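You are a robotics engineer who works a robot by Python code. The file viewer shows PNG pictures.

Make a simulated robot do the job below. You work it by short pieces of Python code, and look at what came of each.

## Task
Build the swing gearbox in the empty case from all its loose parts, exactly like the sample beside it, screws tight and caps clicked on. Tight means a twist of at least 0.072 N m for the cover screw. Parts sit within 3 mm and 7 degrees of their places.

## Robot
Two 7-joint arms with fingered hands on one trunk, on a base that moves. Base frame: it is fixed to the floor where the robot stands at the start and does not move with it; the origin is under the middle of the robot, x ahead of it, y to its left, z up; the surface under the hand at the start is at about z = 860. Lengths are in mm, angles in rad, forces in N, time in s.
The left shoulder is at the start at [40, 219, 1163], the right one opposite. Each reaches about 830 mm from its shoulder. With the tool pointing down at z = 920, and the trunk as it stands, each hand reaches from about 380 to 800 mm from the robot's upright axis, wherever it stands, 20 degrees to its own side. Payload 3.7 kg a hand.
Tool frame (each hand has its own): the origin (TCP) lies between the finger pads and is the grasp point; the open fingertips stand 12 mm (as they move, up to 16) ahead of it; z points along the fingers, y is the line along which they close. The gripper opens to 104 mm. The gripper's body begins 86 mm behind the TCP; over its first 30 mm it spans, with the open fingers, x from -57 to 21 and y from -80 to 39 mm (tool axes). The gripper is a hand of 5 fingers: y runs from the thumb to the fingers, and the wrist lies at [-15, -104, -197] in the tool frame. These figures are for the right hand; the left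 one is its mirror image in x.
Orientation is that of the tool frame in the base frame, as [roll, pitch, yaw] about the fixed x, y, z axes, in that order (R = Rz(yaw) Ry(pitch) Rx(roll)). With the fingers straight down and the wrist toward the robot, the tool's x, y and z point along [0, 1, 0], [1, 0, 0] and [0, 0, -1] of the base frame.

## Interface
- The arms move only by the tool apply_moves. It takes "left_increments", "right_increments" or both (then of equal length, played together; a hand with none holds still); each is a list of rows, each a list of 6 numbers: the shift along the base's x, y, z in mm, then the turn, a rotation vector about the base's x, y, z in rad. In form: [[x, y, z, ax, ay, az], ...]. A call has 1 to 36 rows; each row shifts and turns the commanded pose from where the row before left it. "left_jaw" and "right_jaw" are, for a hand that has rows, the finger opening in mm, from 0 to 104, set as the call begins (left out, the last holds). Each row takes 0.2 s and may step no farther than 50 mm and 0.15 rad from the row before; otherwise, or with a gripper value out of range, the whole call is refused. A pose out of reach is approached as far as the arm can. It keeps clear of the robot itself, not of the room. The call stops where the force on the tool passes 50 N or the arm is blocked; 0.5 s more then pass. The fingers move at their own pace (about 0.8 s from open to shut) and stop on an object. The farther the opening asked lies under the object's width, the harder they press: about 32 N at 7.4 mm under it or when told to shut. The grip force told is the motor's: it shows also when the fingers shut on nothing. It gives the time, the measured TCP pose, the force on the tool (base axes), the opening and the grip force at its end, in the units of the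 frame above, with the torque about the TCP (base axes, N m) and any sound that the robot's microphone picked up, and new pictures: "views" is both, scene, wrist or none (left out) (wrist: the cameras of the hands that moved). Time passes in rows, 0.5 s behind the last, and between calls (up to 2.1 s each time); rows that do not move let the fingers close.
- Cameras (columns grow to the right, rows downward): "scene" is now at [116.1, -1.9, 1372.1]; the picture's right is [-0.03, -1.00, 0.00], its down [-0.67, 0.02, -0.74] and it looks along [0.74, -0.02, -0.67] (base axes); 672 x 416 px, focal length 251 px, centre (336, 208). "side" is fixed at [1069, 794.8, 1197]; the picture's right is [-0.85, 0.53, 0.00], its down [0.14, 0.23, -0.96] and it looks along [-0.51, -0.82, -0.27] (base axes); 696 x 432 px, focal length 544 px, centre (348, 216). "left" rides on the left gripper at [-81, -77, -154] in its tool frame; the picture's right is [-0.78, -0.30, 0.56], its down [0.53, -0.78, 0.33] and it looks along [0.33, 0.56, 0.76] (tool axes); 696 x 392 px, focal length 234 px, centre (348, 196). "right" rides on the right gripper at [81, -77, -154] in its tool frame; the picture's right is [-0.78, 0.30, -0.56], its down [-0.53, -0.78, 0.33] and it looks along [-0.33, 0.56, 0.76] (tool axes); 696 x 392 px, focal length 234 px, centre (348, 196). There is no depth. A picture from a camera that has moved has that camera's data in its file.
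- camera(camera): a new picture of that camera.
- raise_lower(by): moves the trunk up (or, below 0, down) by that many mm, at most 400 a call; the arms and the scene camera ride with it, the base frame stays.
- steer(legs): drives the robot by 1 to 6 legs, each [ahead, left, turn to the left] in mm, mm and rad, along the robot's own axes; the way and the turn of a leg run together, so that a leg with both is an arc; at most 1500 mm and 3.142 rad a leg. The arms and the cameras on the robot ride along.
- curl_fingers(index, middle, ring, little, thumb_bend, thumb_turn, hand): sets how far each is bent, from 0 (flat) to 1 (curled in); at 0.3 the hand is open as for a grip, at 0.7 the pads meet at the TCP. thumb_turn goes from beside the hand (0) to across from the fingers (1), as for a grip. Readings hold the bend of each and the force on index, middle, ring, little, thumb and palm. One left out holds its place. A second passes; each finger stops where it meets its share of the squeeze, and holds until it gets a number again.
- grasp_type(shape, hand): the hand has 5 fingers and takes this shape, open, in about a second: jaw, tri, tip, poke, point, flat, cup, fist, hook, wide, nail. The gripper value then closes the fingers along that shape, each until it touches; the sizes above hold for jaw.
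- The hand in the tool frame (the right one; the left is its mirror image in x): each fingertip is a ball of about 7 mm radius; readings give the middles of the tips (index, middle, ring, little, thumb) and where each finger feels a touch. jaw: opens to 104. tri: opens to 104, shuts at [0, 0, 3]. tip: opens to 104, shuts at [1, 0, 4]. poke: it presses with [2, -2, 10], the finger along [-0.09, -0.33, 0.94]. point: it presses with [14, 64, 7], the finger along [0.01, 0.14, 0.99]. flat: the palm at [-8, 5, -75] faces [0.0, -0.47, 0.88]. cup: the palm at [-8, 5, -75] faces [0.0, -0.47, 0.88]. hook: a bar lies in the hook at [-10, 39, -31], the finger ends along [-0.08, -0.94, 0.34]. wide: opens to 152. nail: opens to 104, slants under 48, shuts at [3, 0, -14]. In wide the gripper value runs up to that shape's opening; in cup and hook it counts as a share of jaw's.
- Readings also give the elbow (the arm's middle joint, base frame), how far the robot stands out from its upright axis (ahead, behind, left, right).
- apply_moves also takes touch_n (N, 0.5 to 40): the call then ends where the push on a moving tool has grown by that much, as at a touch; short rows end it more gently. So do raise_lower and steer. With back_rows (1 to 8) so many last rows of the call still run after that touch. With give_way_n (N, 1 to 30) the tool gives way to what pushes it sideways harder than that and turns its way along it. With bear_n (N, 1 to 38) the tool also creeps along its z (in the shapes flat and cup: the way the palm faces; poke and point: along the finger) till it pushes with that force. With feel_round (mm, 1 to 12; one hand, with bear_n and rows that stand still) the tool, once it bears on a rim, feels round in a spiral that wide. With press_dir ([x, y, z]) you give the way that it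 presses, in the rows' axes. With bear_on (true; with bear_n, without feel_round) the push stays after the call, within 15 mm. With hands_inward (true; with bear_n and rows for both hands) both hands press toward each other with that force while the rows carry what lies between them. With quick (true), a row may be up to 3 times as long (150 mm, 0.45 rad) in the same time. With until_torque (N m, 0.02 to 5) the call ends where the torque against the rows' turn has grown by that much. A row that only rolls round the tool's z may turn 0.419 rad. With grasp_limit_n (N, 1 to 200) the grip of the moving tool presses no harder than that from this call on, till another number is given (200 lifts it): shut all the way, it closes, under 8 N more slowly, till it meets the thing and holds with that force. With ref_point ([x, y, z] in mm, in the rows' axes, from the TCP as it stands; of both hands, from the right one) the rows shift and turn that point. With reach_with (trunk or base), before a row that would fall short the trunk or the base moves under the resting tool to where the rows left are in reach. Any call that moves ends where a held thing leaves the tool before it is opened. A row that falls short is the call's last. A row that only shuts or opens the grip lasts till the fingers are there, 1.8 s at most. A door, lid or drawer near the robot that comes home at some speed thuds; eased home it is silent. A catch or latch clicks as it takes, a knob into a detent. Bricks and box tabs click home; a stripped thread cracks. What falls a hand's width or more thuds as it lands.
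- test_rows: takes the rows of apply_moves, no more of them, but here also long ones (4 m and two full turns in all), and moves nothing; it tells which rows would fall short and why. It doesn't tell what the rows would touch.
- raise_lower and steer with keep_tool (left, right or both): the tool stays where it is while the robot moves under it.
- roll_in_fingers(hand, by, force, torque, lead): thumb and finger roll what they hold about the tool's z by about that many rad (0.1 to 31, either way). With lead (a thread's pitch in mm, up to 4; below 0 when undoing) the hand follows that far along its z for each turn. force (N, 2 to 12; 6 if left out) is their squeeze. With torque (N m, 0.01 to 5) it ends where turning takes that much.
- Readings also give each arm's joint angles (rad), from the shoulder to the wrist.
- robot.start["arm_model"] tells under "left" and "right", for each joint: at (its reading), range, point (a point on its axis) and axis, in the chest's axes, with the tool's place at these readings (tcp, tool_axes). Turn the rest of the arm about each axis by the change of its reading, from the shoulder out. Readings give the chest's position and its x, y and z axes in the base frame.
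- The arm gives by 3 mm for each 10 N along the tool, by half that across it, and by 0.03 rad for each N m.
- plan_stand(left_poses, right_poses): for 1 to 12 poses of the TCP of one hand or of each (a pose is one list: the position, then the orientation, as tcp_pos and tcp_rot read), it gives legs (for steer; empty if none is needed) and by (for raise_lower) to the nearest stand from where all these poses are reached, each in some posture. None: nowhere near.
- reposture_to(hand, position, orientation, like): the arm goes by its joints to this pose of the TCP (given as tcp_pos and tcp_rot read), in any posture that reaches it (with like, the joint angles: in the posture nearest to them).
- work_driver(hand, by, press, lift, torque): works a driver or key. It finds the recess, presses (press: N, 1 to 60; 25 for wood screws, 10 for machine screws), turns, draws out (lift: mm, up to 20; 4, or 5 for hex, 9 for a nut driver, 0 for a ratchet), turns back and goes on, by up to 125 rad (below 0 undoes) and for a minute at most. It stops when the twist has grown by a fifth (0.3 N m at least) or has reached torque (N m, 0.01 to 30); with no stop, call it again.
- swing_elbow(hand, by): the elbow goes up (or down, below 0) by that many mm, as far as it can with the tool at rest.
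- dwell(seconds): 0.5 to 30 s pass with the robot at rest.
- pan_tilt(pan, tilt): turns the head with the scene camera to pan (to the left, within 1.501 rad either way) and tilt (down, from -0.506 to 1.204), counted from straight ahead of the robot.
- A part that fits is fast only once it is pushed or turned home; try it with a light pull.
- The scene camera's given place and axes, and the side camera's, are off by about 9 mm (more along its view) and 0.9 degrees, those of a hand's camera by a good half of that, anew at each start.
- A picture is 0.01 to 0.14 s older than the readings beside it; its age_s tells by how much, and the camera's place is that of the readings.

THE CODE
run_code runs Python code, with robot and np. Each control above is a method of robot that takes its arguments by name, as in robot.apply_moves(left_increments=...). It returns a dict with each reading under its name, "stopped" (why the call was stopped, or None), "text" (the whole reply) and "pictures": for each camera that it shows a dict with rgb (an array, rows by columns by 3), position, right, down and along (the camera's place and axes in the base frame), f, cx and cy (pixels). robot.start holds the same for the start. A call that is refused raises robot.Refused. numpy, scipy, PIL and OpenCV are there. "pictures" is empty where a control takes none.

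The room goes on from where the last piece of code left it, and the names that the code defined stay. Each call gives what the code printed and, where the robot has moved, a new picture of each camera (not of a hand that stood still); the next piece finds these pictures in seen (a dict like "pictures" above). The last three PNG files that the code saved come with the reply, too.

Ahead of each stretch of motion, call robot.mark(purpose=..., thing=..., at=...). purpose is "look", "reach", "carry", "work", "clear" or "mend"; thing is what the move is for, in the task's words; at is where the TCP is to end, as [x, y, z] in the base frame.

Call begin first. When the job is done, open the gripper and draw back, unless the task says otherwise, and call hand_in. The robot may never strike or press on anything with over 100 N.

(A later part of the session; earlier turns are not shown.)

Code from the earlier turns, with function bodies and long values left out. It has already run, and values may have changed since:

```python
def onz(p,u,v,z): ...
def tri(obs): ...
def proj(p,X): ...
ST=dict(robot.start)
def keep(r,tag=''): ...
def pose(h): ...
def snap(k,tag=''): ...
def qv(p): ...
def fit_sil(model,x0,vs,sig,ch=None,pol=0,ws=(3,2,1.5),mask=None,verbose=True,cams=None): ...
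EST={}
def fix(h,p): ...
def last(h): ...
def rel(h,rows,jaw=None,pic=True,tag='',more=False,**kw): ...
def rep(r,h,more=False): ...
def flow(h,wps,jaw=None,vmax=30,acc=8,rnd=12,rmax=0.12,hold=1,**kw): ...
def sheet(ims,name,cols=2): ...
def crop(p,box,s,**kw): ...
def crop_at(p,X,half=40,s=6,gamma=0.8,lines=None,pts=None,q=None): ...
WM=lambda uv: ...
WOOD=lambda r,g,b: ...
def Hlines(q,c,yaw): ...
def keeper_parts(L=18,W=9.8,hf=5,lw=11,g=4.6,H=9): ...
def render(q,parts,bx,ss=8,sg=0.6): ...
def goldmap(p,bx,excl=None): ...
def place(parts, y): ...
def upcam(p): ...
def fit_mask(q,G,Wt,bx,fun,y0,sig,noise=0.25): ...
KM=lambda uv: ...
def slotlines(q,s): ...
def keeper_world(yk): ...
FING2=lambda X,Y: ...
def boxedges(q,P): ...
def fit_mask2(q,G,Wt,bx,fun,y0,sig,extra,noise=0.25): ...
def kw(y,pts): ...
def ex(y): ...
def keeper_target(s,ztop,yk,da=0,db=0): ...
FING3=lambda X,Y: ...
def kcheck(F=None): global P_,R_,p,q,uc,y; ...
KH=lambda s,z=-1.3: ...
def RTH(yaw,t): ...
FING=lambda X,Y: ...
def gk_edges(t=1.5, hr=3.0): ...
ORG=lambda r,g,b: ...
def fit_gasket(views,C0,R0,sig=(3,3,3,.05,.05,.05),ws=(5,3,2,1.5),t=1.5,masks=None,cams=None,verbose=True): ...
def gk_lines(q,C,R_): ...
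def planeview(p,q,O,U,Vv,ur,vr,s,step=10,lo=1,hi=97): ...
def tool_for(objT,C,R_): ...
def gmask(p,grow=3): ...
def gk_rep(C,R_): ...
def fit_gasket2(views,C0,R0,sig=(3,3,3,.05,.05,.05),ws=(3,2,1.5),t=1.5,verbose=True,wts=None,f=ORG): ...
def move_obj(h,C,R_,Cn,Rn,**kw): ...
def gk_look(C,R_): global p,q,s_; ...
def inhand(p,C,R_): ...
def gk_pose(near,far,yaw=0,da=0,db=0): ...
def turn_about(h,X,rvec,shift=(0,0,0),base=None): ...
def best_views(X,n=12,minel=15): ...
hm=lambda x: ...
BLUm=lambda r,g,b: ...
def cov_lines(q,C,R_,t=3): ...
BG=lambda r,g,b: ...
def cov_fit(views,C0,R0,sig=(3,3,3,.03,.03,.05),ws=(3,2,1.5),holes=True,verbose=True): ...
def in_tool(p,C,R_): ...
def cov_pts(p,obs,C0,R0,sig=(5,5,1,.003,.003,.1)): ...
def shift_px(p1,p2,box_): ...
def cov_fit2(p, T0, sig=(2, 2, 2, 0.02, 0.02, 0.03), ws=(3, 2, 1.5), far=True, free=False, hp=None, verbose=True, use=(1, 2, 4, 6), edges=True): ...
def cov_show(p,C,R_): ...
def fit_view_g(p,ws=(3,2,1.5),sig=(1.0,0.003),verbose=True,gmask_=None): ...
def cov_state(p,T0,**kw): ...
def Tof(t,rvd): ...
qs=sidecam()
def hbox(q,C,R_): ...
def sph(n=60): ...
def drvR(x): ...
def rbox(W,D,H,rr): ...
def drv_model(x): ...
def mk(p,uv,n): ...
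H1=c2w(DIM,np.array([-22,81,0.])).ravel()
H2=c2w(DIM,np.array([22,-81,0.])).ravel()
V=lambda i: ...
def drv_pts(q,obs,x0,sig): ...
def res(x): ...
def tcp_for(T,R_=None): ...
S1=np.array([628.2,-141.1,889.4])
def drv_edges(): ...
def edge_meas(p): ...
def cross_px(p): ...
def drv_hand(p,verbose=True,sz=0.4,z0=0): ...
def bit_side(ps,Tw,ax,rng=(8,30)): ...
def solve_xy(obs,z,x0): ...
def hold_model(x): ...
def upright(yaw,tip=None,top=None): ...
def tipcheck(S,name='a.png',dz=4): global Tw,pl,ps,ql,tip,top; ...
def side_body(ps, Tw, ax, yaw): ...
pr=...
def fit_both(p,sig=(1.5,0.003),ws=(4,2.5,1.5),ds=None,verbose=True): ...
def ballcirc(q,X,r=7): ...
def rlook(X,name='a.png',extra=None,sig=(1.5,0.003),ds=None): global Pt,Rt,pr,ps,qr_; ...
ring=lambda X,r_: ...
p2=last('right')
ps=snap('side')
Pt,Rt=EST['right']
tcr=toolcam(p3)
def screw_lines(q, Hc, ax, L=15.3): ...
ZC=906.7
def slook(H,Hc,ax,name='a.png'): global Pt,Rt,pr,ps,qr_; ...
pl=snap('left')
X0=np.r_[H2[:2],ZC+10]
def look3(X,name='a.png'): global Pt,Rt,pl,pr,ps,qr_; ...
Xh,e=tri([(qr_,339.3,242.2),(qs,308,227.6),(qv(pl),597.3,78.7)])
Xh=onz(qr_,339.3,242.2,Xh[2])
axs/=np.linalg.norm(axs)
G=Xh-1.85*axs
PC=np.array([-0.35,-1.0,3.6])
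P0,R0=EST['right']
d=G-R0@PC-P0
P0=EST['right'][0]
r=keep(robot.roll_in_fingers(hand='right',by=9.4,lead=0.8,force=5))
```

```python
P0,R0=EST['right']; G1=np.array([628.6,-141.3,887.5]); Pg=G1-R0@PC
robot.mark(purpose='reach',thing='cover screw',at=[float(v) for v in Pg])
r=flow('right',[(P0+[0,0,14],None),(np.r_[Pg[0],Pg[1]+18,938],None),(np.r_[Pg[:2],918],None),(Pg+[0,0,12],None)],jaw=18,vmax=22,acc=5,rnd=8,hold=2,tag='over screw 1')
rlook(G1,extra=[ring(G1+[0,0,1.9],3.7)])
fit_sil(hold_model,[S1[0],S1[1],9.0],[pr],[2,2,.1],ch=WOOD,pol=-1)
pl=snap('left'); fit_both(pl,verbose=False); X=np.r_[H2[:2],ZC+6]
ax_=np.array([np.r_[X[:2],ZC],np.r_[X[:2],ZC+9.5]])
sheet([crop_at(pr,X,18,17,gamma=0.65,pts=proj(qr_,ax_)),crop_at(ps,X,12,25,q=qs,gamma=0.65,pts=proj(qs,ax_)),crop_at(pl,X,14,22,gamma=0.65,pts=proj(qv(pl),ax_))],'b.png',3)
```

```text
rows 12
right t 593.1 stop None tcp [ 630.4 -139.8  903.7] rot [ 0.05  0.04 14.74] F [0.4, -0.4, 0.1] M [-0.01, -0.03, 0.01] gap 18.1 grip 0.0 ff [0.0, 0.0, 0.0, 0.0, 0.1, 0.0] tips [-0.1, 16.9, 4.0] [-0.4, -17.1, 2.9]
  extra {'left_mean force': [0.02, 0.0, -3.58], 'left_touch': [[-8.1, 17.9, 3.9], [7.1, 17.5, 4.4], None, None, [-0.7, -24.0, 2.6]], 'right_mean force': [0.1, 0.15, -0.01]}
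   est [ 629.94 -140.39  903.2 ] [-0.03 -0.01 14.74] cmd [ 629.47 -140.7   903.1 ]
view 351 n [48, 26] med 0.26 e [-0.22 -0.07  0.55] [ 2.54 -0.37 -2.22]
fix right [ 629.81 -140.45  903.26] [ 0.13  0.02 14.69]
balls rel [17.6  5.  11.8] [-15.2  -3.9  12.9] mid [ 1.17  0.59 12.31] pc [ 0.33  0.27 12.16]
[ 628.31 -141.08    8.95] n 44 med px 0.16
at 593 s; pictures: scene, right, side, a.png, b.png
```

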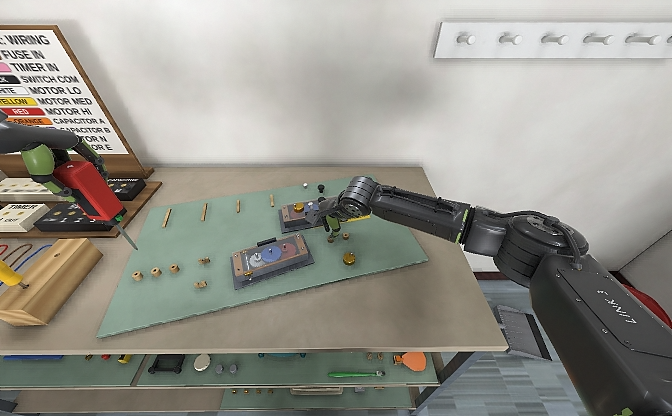

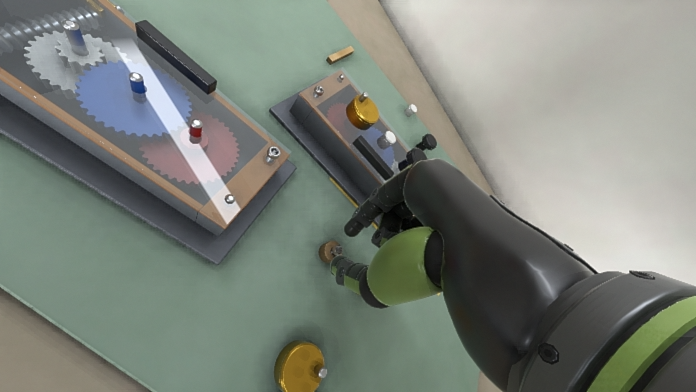

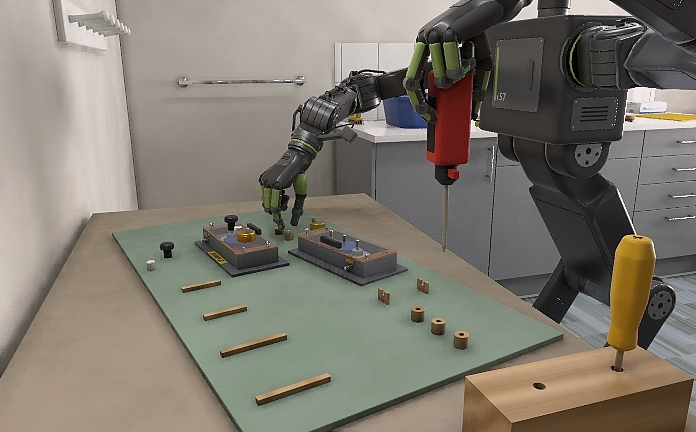

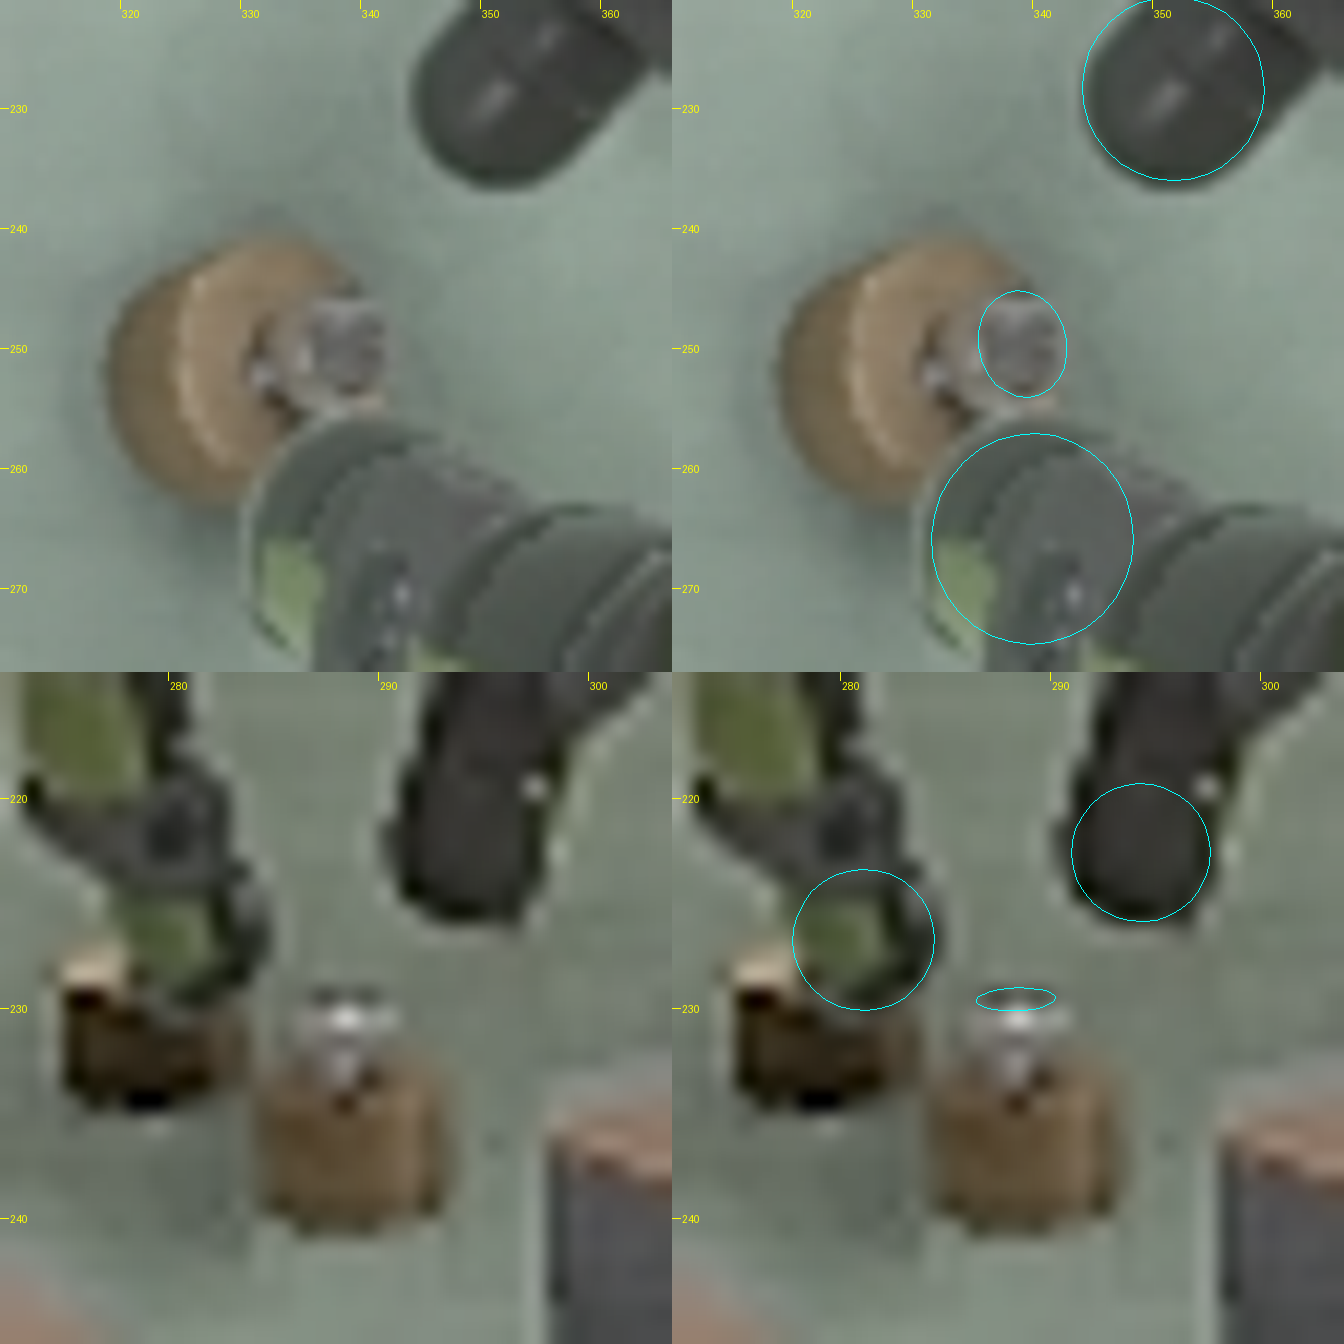

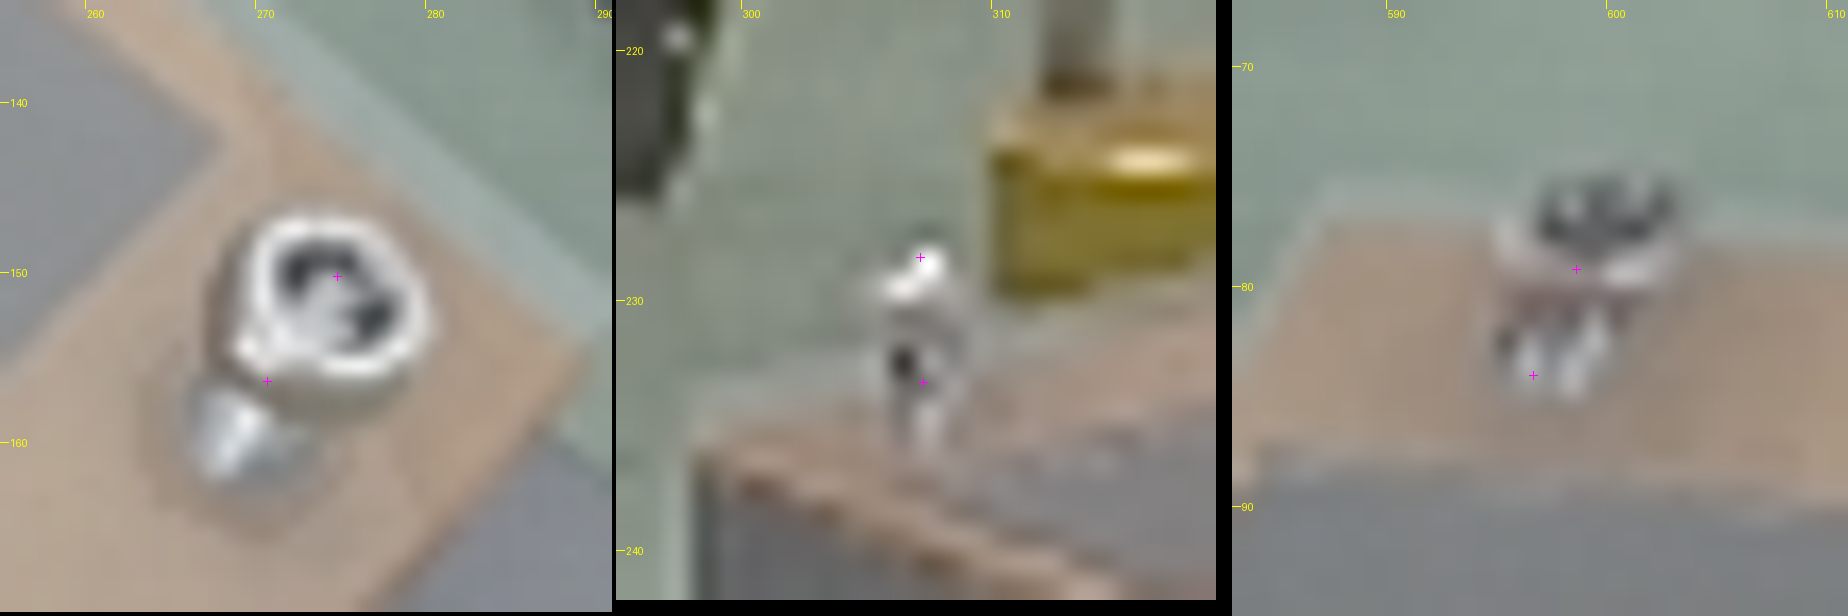

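```python
G1=np.array([628.05,-141.4,887.6]); PC=np.array([-0.6,-0.8,3.7]); P0,R0=EST['right']; d=G1-R0@PC-P0; print(d)
r=rel('right',[[d[0]*.9,d[1]*.9,-3],[0,0,-4.5],[0,0,d[2]+9],[0,0,-1.5],[0,0,0]])
rlook(G1,extra=[ring(G1+[0,0,1.8],3.7)])
print('head in tool',(Rt.T@(G1-Pt)).round(2))
```

```text
[ -1.13  -0.18 -11.96]
right t 594.2 stop None tcp [ 629.4 -139.3  892.5] rot [ 0.   -0.03 14.68] F [0.2, 0.5, 0.0] M [0.02, -0.02, 0.02] gap 18.1 grip 0.1 ff [0.1, 0.0, 0.0, 0.0, 0.1, 0.0] tips [-0.1, 16.9, 4.0] [-0.4, -17.1, 2.9]
  extra {'left_touch': [[-8.1, 18.0, 3.9], [6.9, 18.1, 3.4], None, None, [-1.2, -24.0, 2.6]]}
   est [ 628.66 -140.13  891.4 ] [ 0.04  0.02 14.69] cmd [ 628.79 -140.61  891.3 ]
view 354 n [45, 26] med 0.25 e [ 0.94 -0.91  0.73] [ 0.11 -1.08  1.46]
fix right [ 628.95 -141.09  891.26] [-0.03  0.01 14.78]
balls rel [17.3  4.5 -0.3] [-15.5  -4.4   0.8] mid [0.87 0.04 0.21] pc [ 0.28 -0.48 -0.04]
head in tool [-0.07 -0.95  3.66]
at 594 s; pictures: scene, right, side, a.png
```

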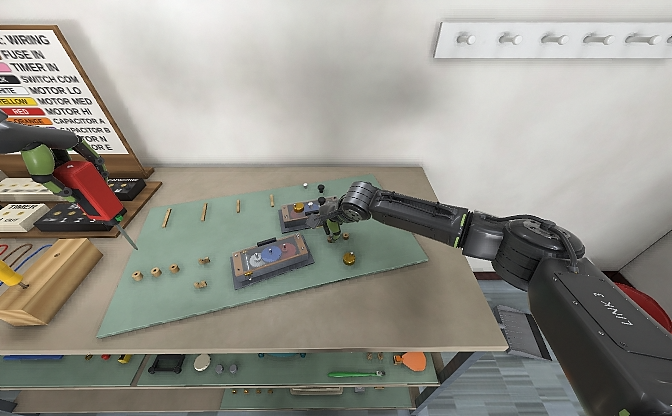

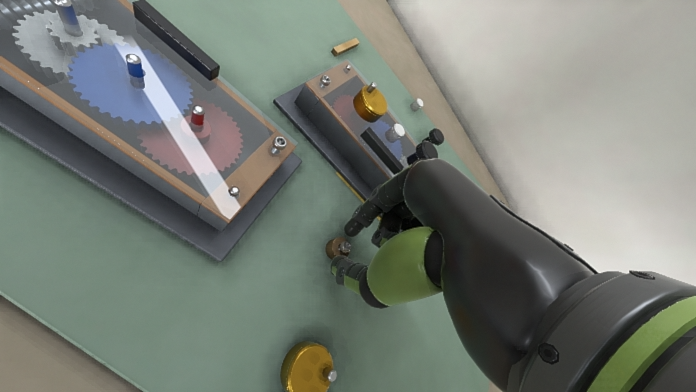

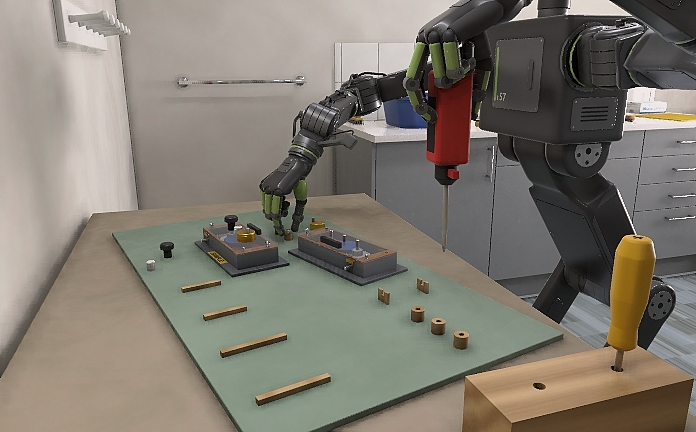

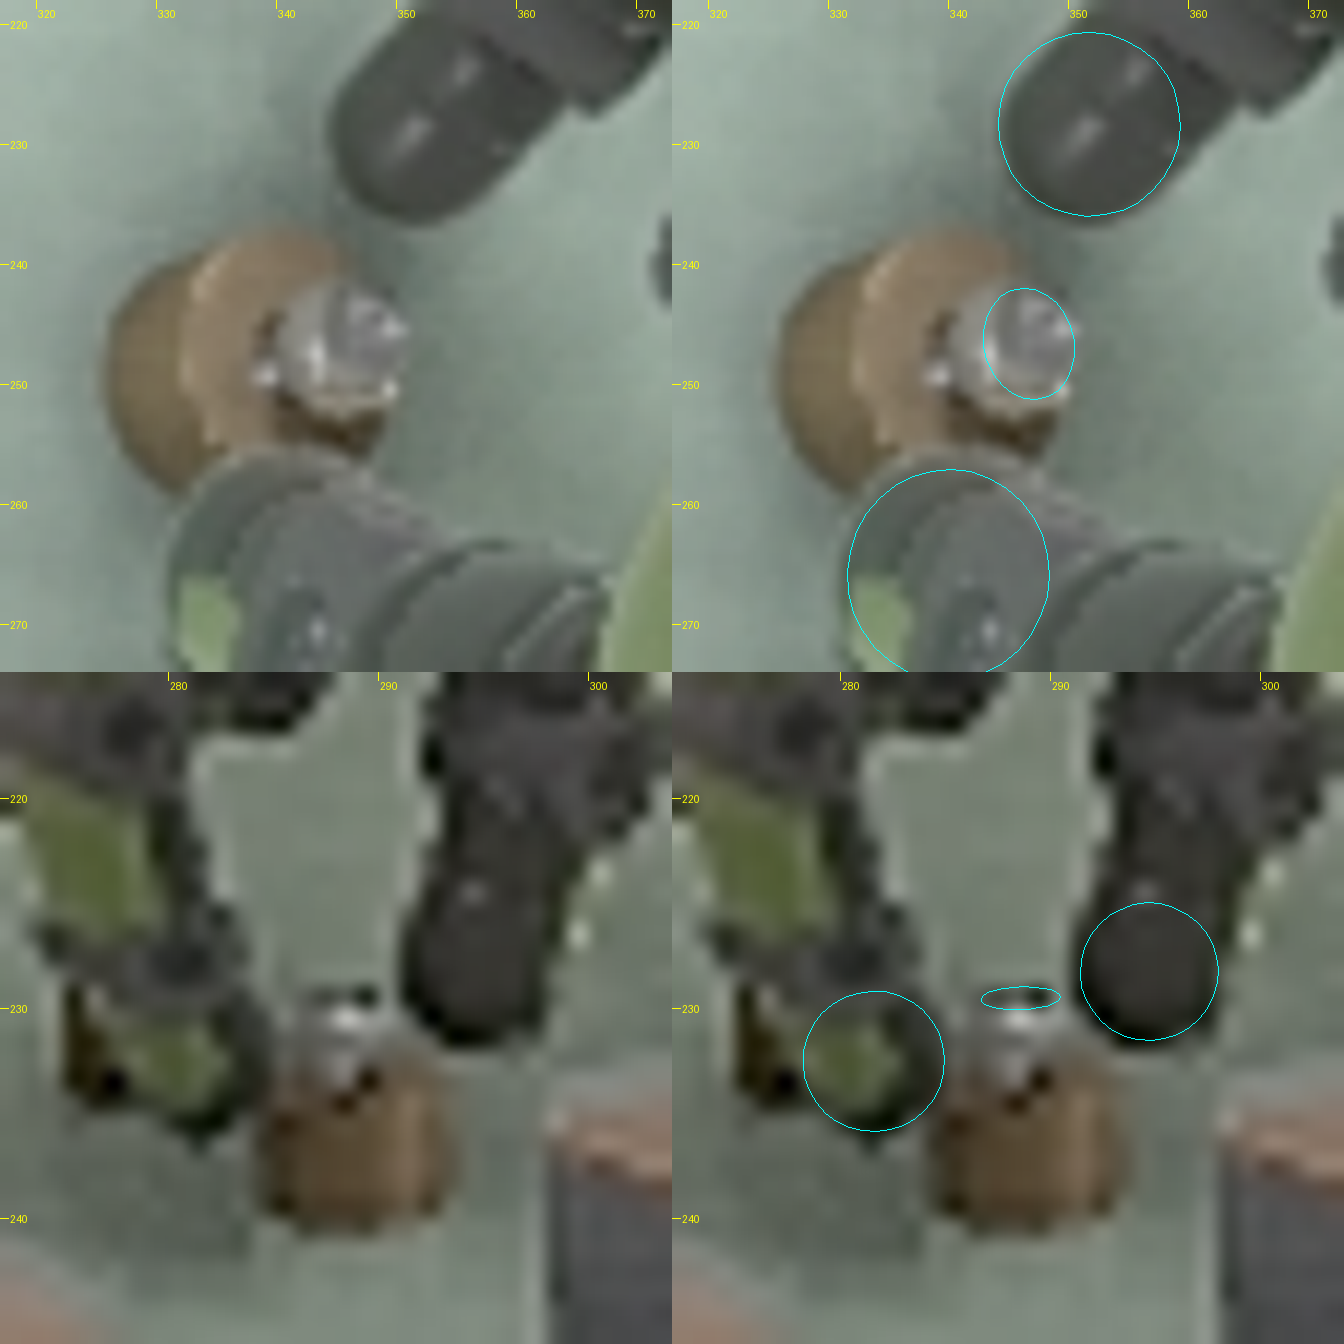

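```python
r=rel('right',[[0,0,0]]*3,jaw=0,grasp_limit_n=6,pic=False)
P0=EST['right'][0]
robot.mark(purpose='carry',thing='cover screw',at=[float(P0[0]),float(P0[1]),float(P0[2]+8)])
r=rel('right',[[0,0,3],[0,0,5]],tag='screw lift'); p4=last('right'); ps=snap('side')
fit_both(p4); fix('right',p4); Pt,Rt=EST['right']
sheet([crop(p_,(322,228,362,268),16,gamma=0.65,lines=l_) for p_,l_ in ((p2,None),(p4,None),(p4,screw_lines(tcr,np.array([0.6,-1.3,3.7]),np.array([0,0,1.]))))]+[crop(ps,(276,214,300,238),26,lines=l_) for l_ in (None,screw_lines(qs,Pt+Rt@[0.6,-1.3,3.7],Rt[:,2]))],'a.png',3)
```

```text
right t 595.9 stop None tcp [ 629.5 -139.2  892.9] rot [ 0.05  0.04 14.79] F [0.3, 0.1, 0.0] M [-0.01, 0.0, 0.02] gap 5.5 grip 6.0 ff [5.0, 0.0, 0.1, 0.0, 5.2, 0.0] tips [1.4, 8.2, 3.5] [-0.2, -10.9, 2.9]
  extra {'left_mean force': [0.02, 0.35, -3.33], 'left_touch': [[-9.1, 16.8, 3.6], [6.0, 17.7, 4.0], None, None, [0.5, -23.3, 3.5]], 'right_mean force': [-0.27, -0.16, 0.26], 'right_touch': [[0.5, 2.8, 2.7], None, None, None, [0.5, -5.2, 3.3]]}
   est [ 629.23 -140.15  892.08] [ 0.01  0.02 14.79] cmd [ 628.95 -141.09  891.26]
right t 596.7 stop None tcp [ 629.2 -137.6  898.1] rot [-0.06  0.03 14.79] F [0.1, -0.1, 0.1] M [0.01, 0.02, 0.01] gap 5.6 grip 5.6 ff [5.8, 0.0, 0.0, 0.0, 5.6, 0.0] tips [1.4, 8.2, 3.5] [-0.2, -10.9, 2.9]
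  extra {'left_touch': [[-8.4, 17.4, 4.4], [10.5, 18.1, 4.0], None, None, [-0.6, -23.9, 2.7]], 'right_touch': [[1.1, 4.0, 4.0], None, None, None, [-0.7, -5.0, 3.2]]}
   est [ 628.75 -139.46  899.31] [-0.04 -0.   14.76] cmd [ 629.23 -140.15  900.08]
view 356 n [47, 26] med 0.25 e [ 0.76 -0.43  0.04] [ 1.72 -0.81 -1.45]
fix right [ 628.46 -140.69  899.5 ] [ 0.01 -0.13 14.62]
at 597 s; pictures: scene, right, side, a.png
```

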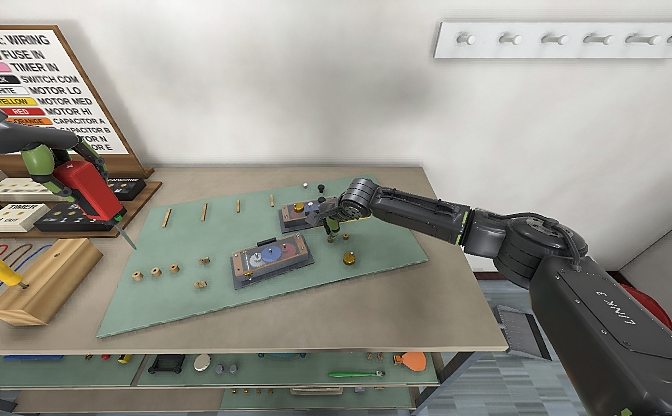

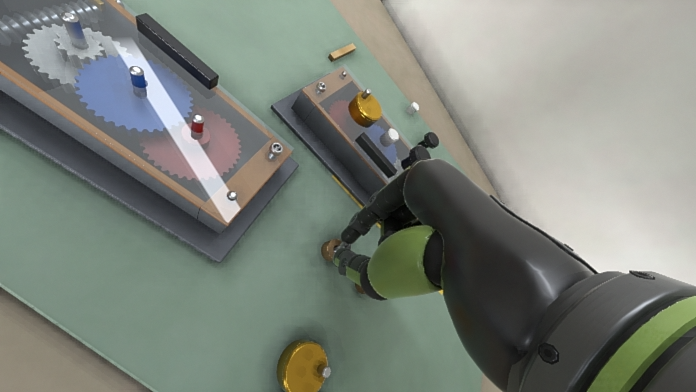

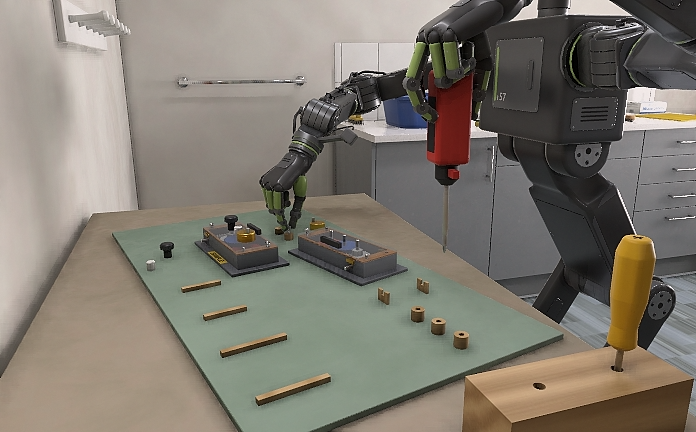

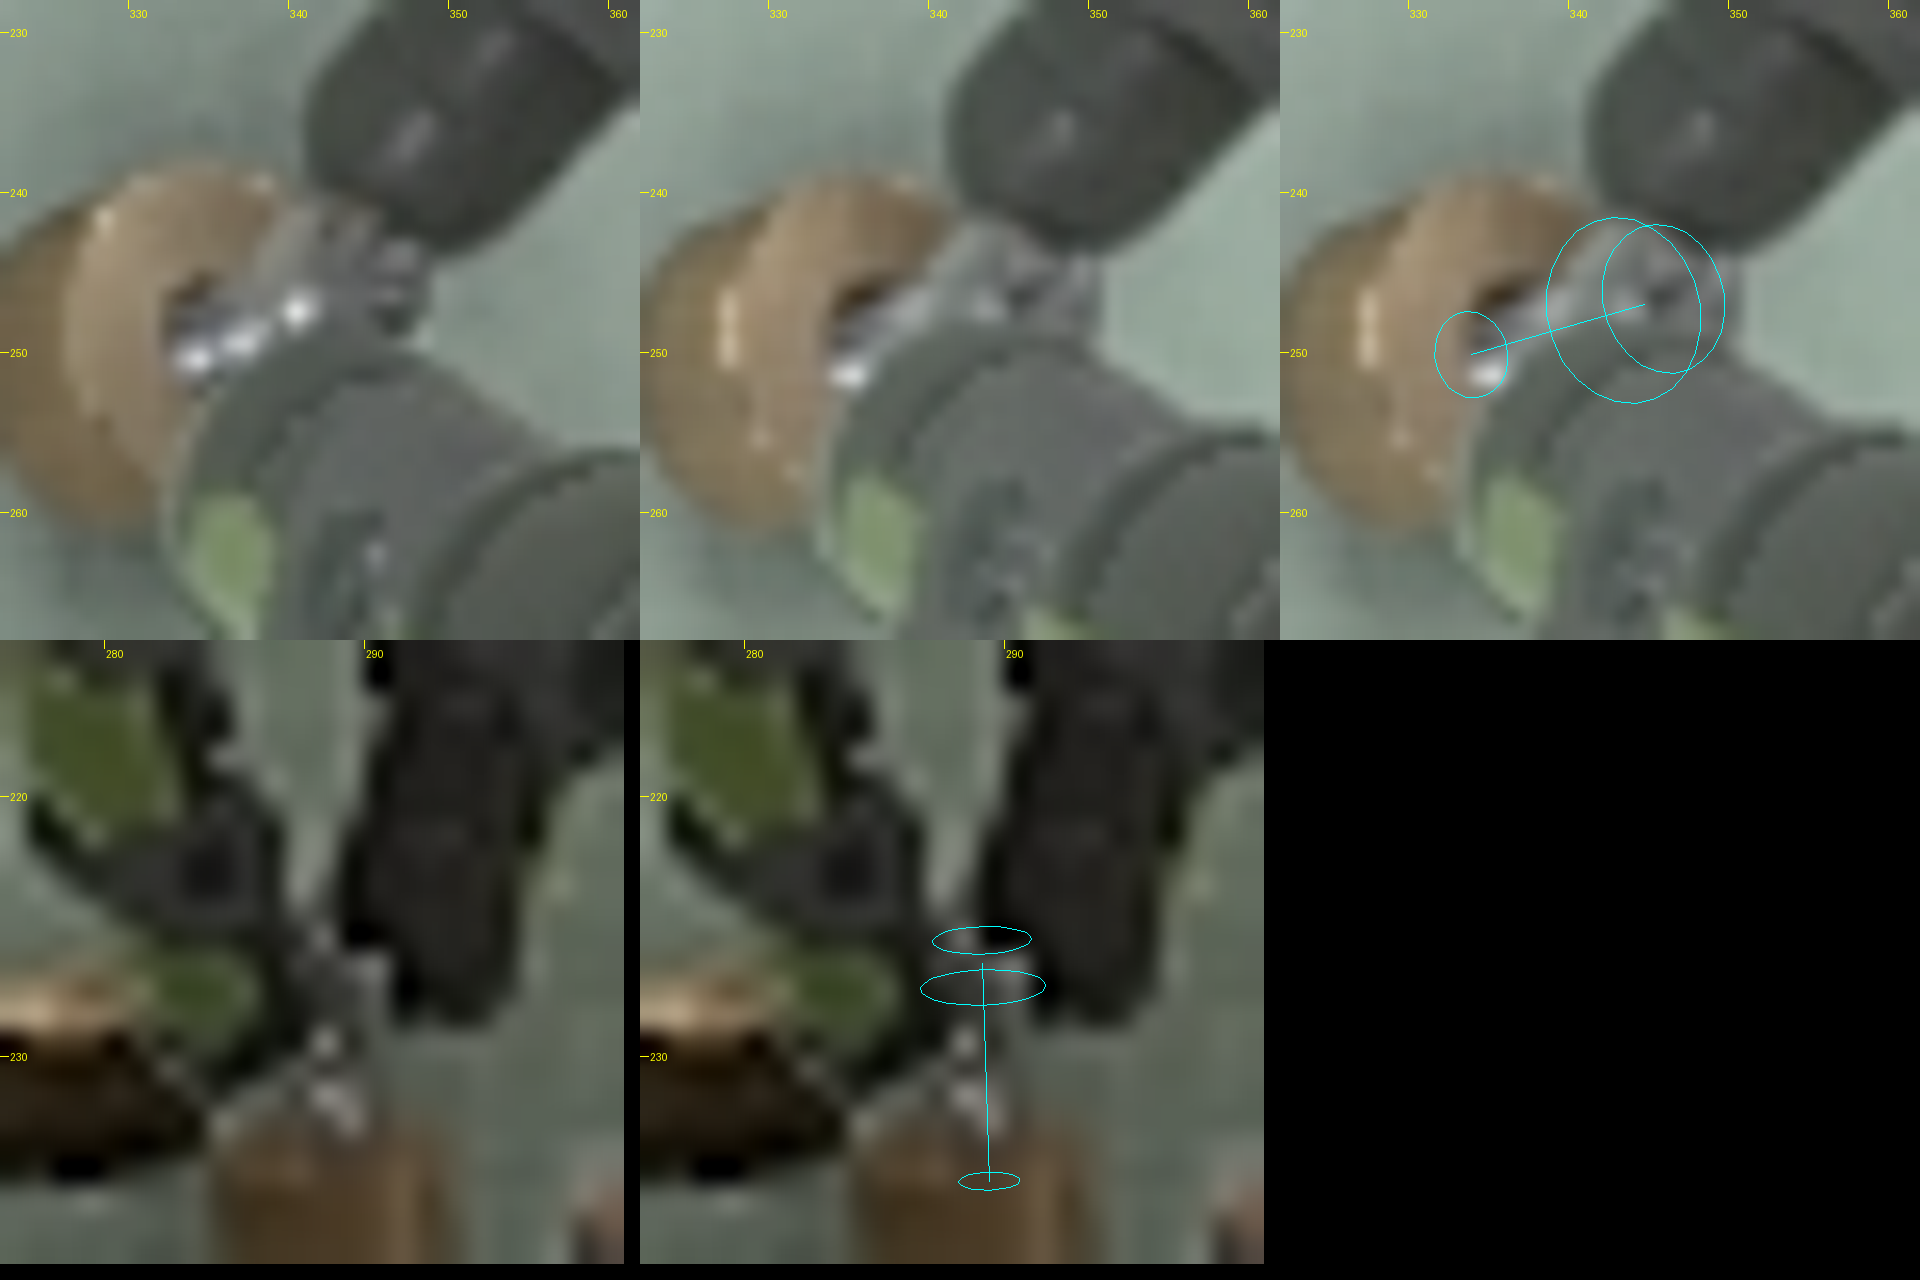

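```python
STIP=np.array([0.3,-1.8,20.8])
P0,R0=EST['right']; Pg=np.r_[H1[:2],ZC+3.5]-R0@STIP
robot.mark(purpose='carry',thing='cover screw',at=[float(v) for v in Pg])
r=flow('right',[(P0+[0,0,16],None),(np.array([608,-100,946.]),None),(np.r_[Pg[0]+4,Pg[1]-30,946],None),(np.r_[Pg[:2],942],None),(Pg,None)],vmax=32,acc=8,rnd=12,hold=1,tag='screw over H1')
Hc=np.array([0.0,-1.0,3.5]); slook(H1,Hc,[0.015,-0.04,1])
```

```text
rows 14
right t 599.6 stop None tcp [571.9 104.3 929.5] rot [-0.18  0.07 14.68] F [0.3, 0.4, 0.1] M [-0.02, 0.02, 0.01] gap 5.6 grip 5.9 ff [5.6, 0.0, 0.1, 0.0, 5.8, 0.0] tips [1.4, 8.2, 3.5] [-0.2, -10.9, 2.9]
  extra {'left_touch': [[-8.1, 18.6, 4.1], [8.7, 18.3, 2.9], None, None, [-0.3, -23.7, 3.6]], 'right_touch': [[1.5, 4.1, 4.7], None, None, None, [-0.1, -4.4, 2.9]]}
   est [570.87 104.42 930.16] [-0.07 -0.01 14.67] cmd [569.71 104.3  931.01]
view 358 n [27, 0] med 0.23 e [ 0.82 -1.03  0.09] [ 0.12 -0.44 -3.31]
fix right [572.08 103.39 929.83] [-0.07  0.04 14.52]
screw end rel hole [ 2.44 -0.96  2.49]
at 600 s; pictures: scene, right, side, a.png
```

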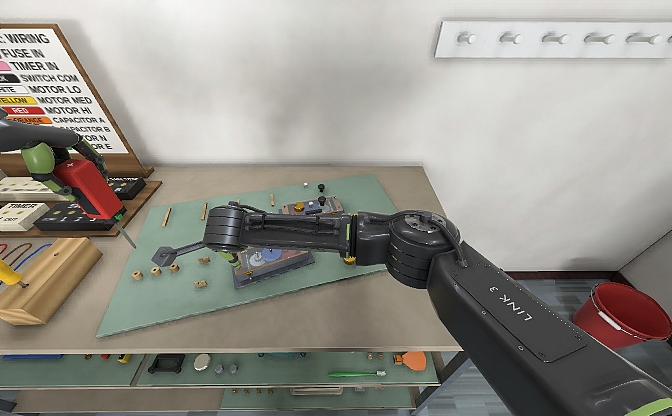

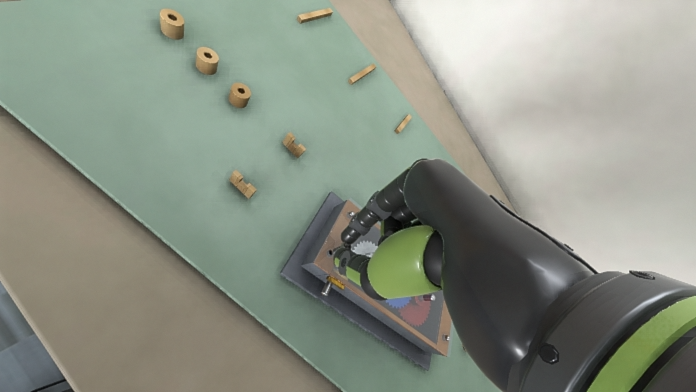

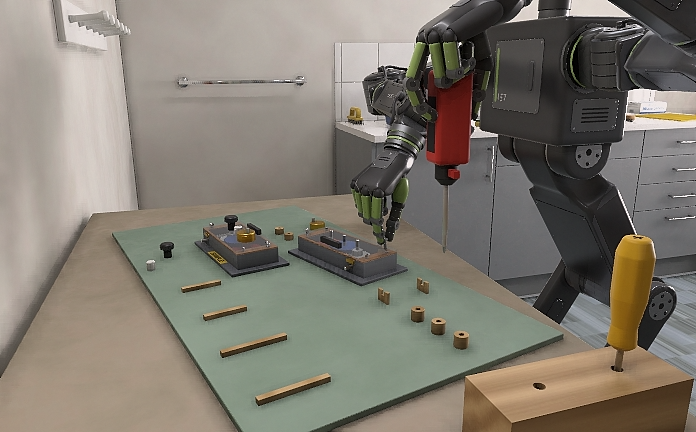

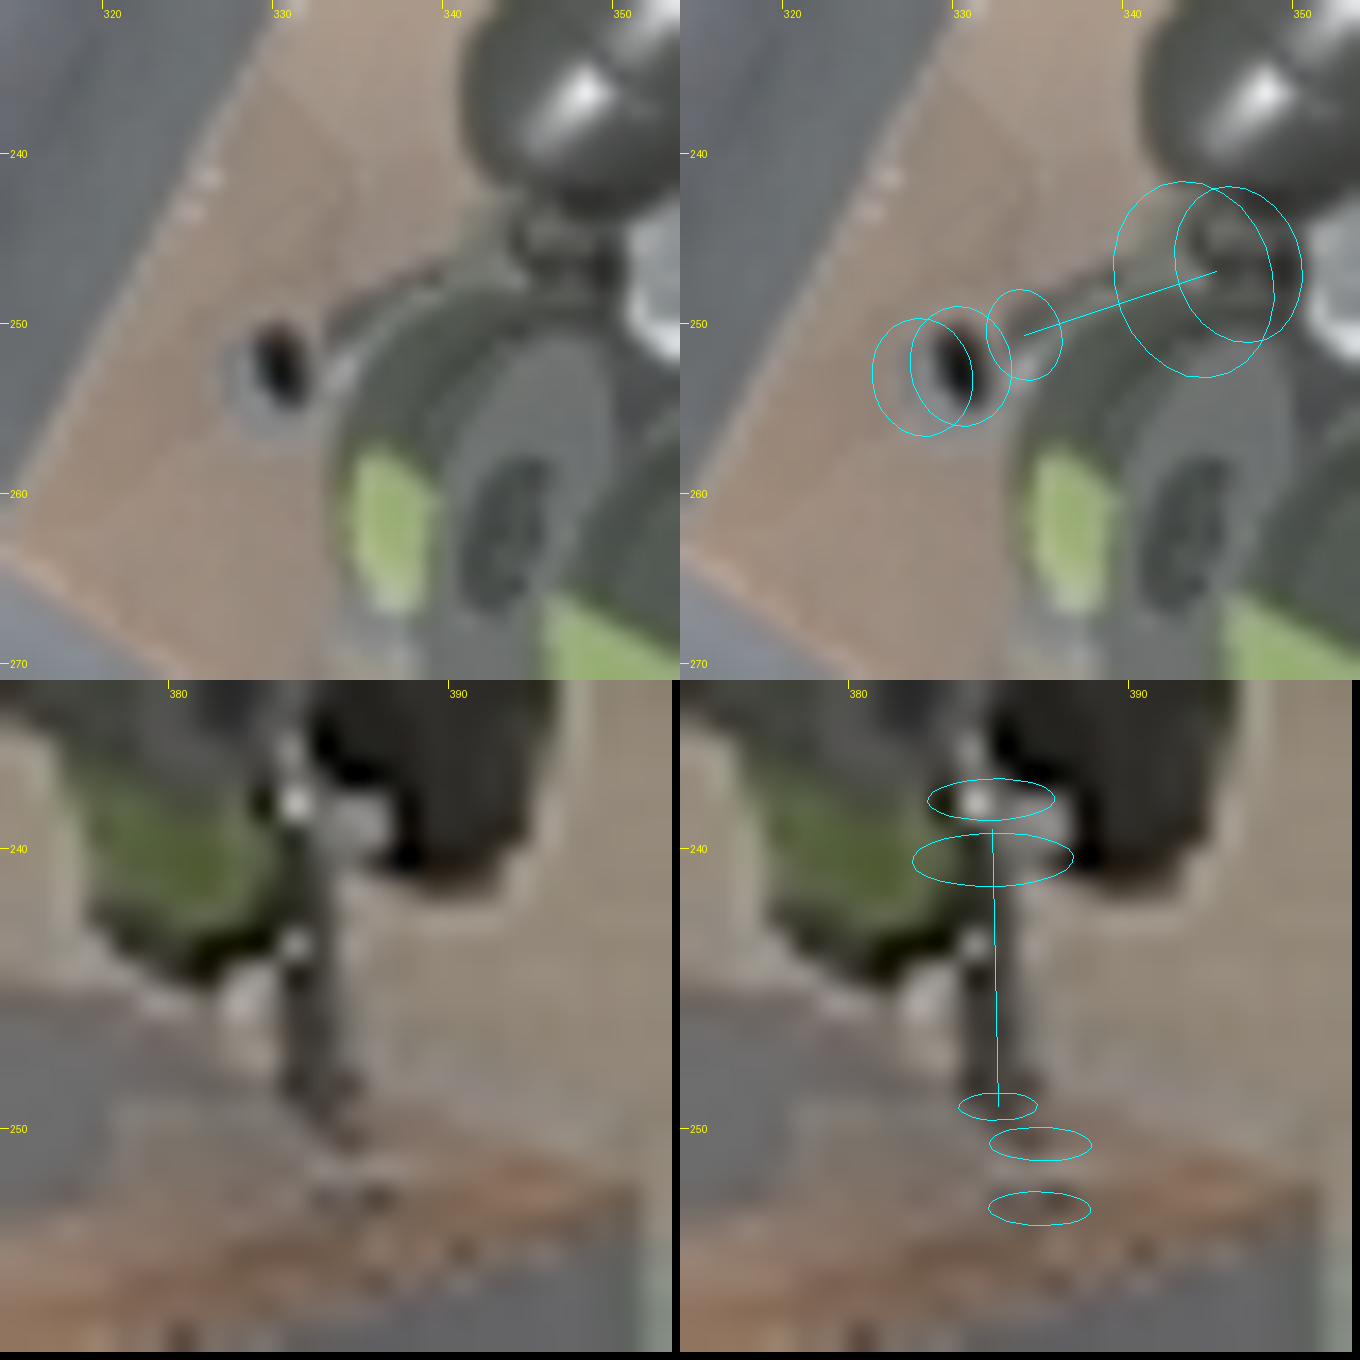

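```python
r=rel('right',[[-1.75,0.75,-0.5],[0,0,0]])
slook(H1,Hc,[0.0,-0.06,1])
```

```text
right t 600.2 stop None tcp [568.8 106.  930.1] rot [-0.05 -0.1  14.79] F [-0.4, -0.7, 0.1] M [-0.01, -0.02, 0.0] gap 5.6 grip 5.8 ff [5.7, 0.1, 0.0, 0.0, 5.8, 0.0] tips [1.4, 8.2, 3.5] [-0.2, -10.9, 2.9]
  extra {'left_touch': [[-8.2, 18.3, 4.5], [8.9, 18.0, 2.9], None, None, [-0.4, -24.6, 2.4]], 'right_touch': [[1.0, 4.5, 4.3], None, None, None, [0.0, -4.6, 2.5]]}
   est [569.46 105.02 929.58] [-0.03 -0.03 14.64] cmd [570.33 104.14 929.33]
view 360 n [27, 0] med 0.12 e [ 0.39 -1.07  0.17] [-1.16  0.16  0.8 ]
fix right [569.38 104.03 929.62] [-0.03 -0.01 14.69]
screw end rel hole [-0.51 -0.64  2.3 ]
at 600 s; pictures: scene, side, a.png
```

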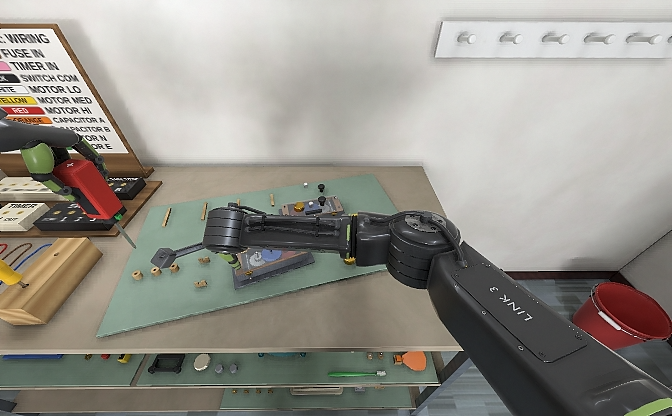

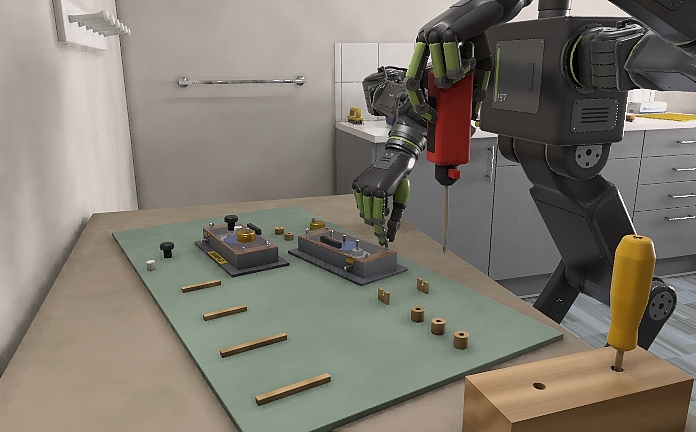

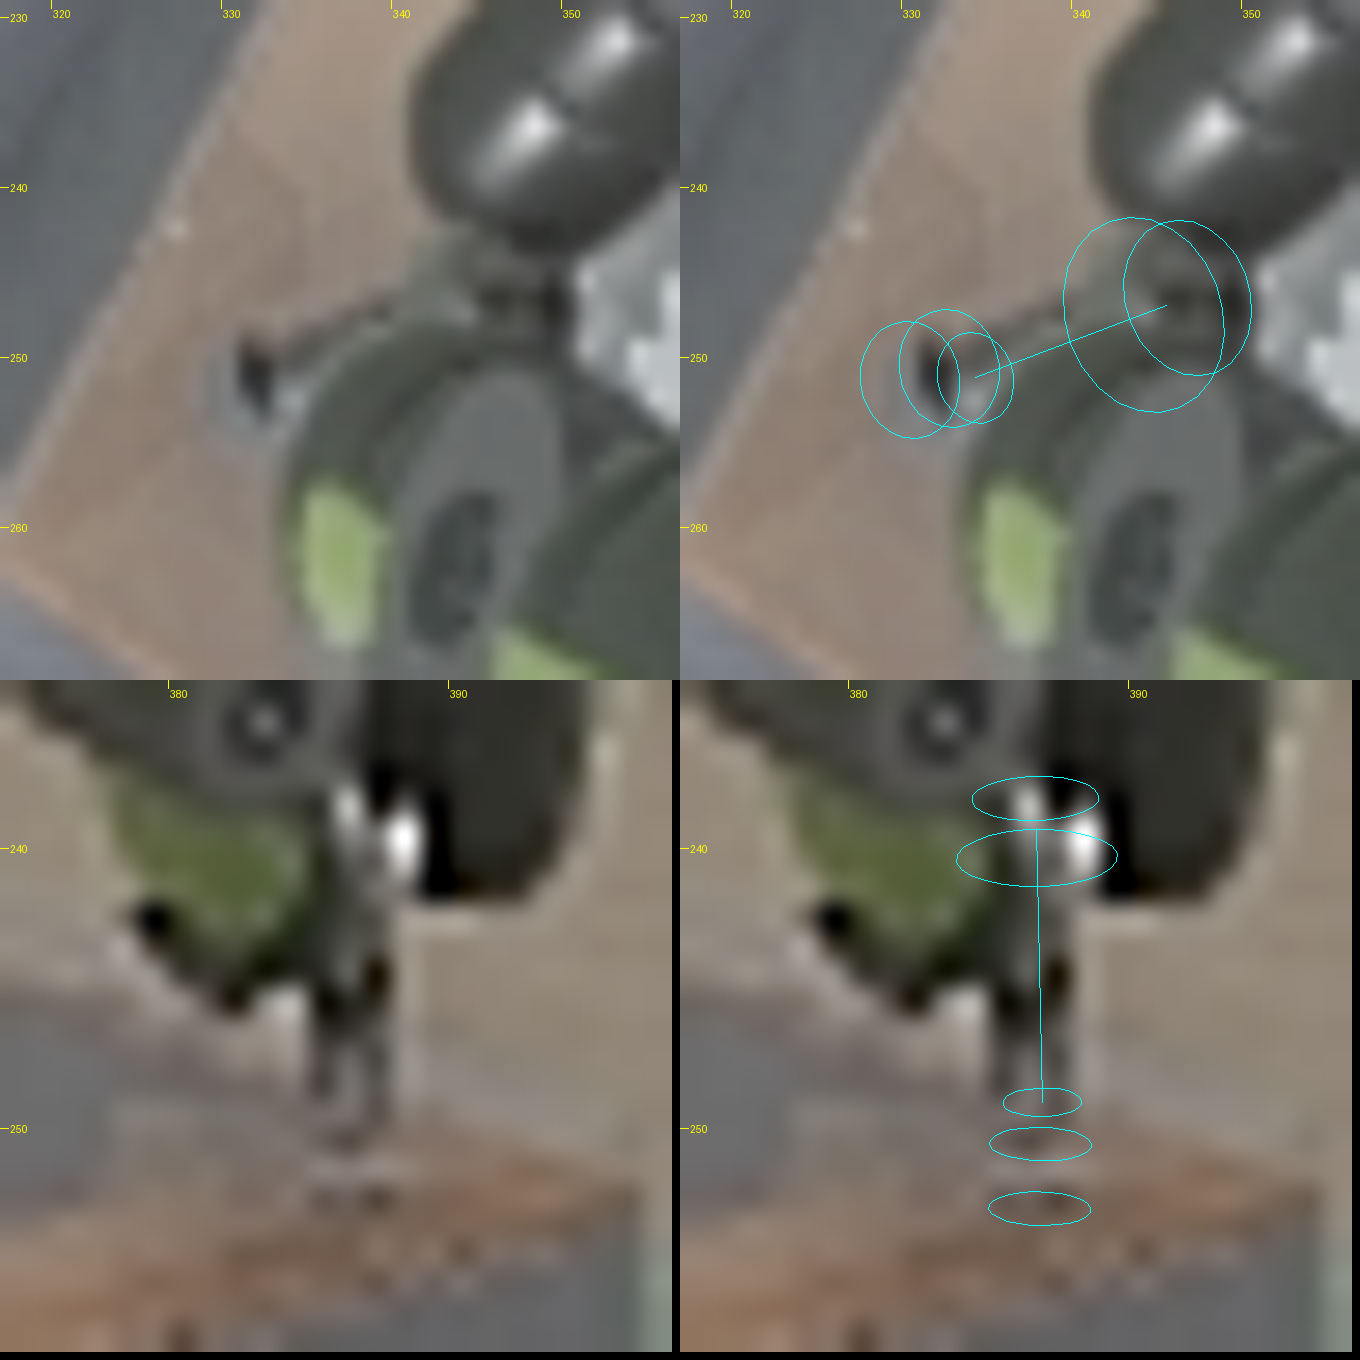

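```python
P0=EST['right'][0]
robot.mark(purpose='carry',thing='cover screw',at=[float(P0[0]+.3),float(P0[1]+.4),float(P0[2]-9.8)])
r=rel('right',[[0.3,0.4,-1.4]]+[[0,0,-1.7]]*5+[[0,0,0]],touch_n=2)
slook(H1,Hc,[0.0,-0.05,1])
```

```text
right t 601.8 stop None tcp [570.4 106.7 919.8] rot [ 0.01 -0.09 14.79] F [0.4, 0.4, -0.6] M [-0.01, 0.02, -0.01] gap 4.9 grip 6.1 ff [5.3, 0.0, 0.0, 0.0, 5.4, 0.1] tips [1.4, 8.2, 3.5] [1.5, -10.9, 2.7]
  extra {'left_touch': [[-7.7, 18.1, 3.9], [9.1, 19.1, 4.1], None, None, [2.2, -25.1, 2.9]], 'right_touch': [[1.1, 4.0, 3.2], None, None, None, [-0.3, -5.1, 2.2]]}
   est [569.82 105.59 919.96] [-0.02 -0.05 14.74] cmd [569.68 104.43 919.72]
view 362 n [22, 0] med 0.16 e [-0.15  0.45  0.51] [ 0.31 -0.   -2.96]
fix right [569.09 106.27 920.93] [-0.03 -0.05 14.58]
screw end rel hole [-0.63  1.65 -6.4 ]
at 602 s; pictures: scene, right, side, a.png
```

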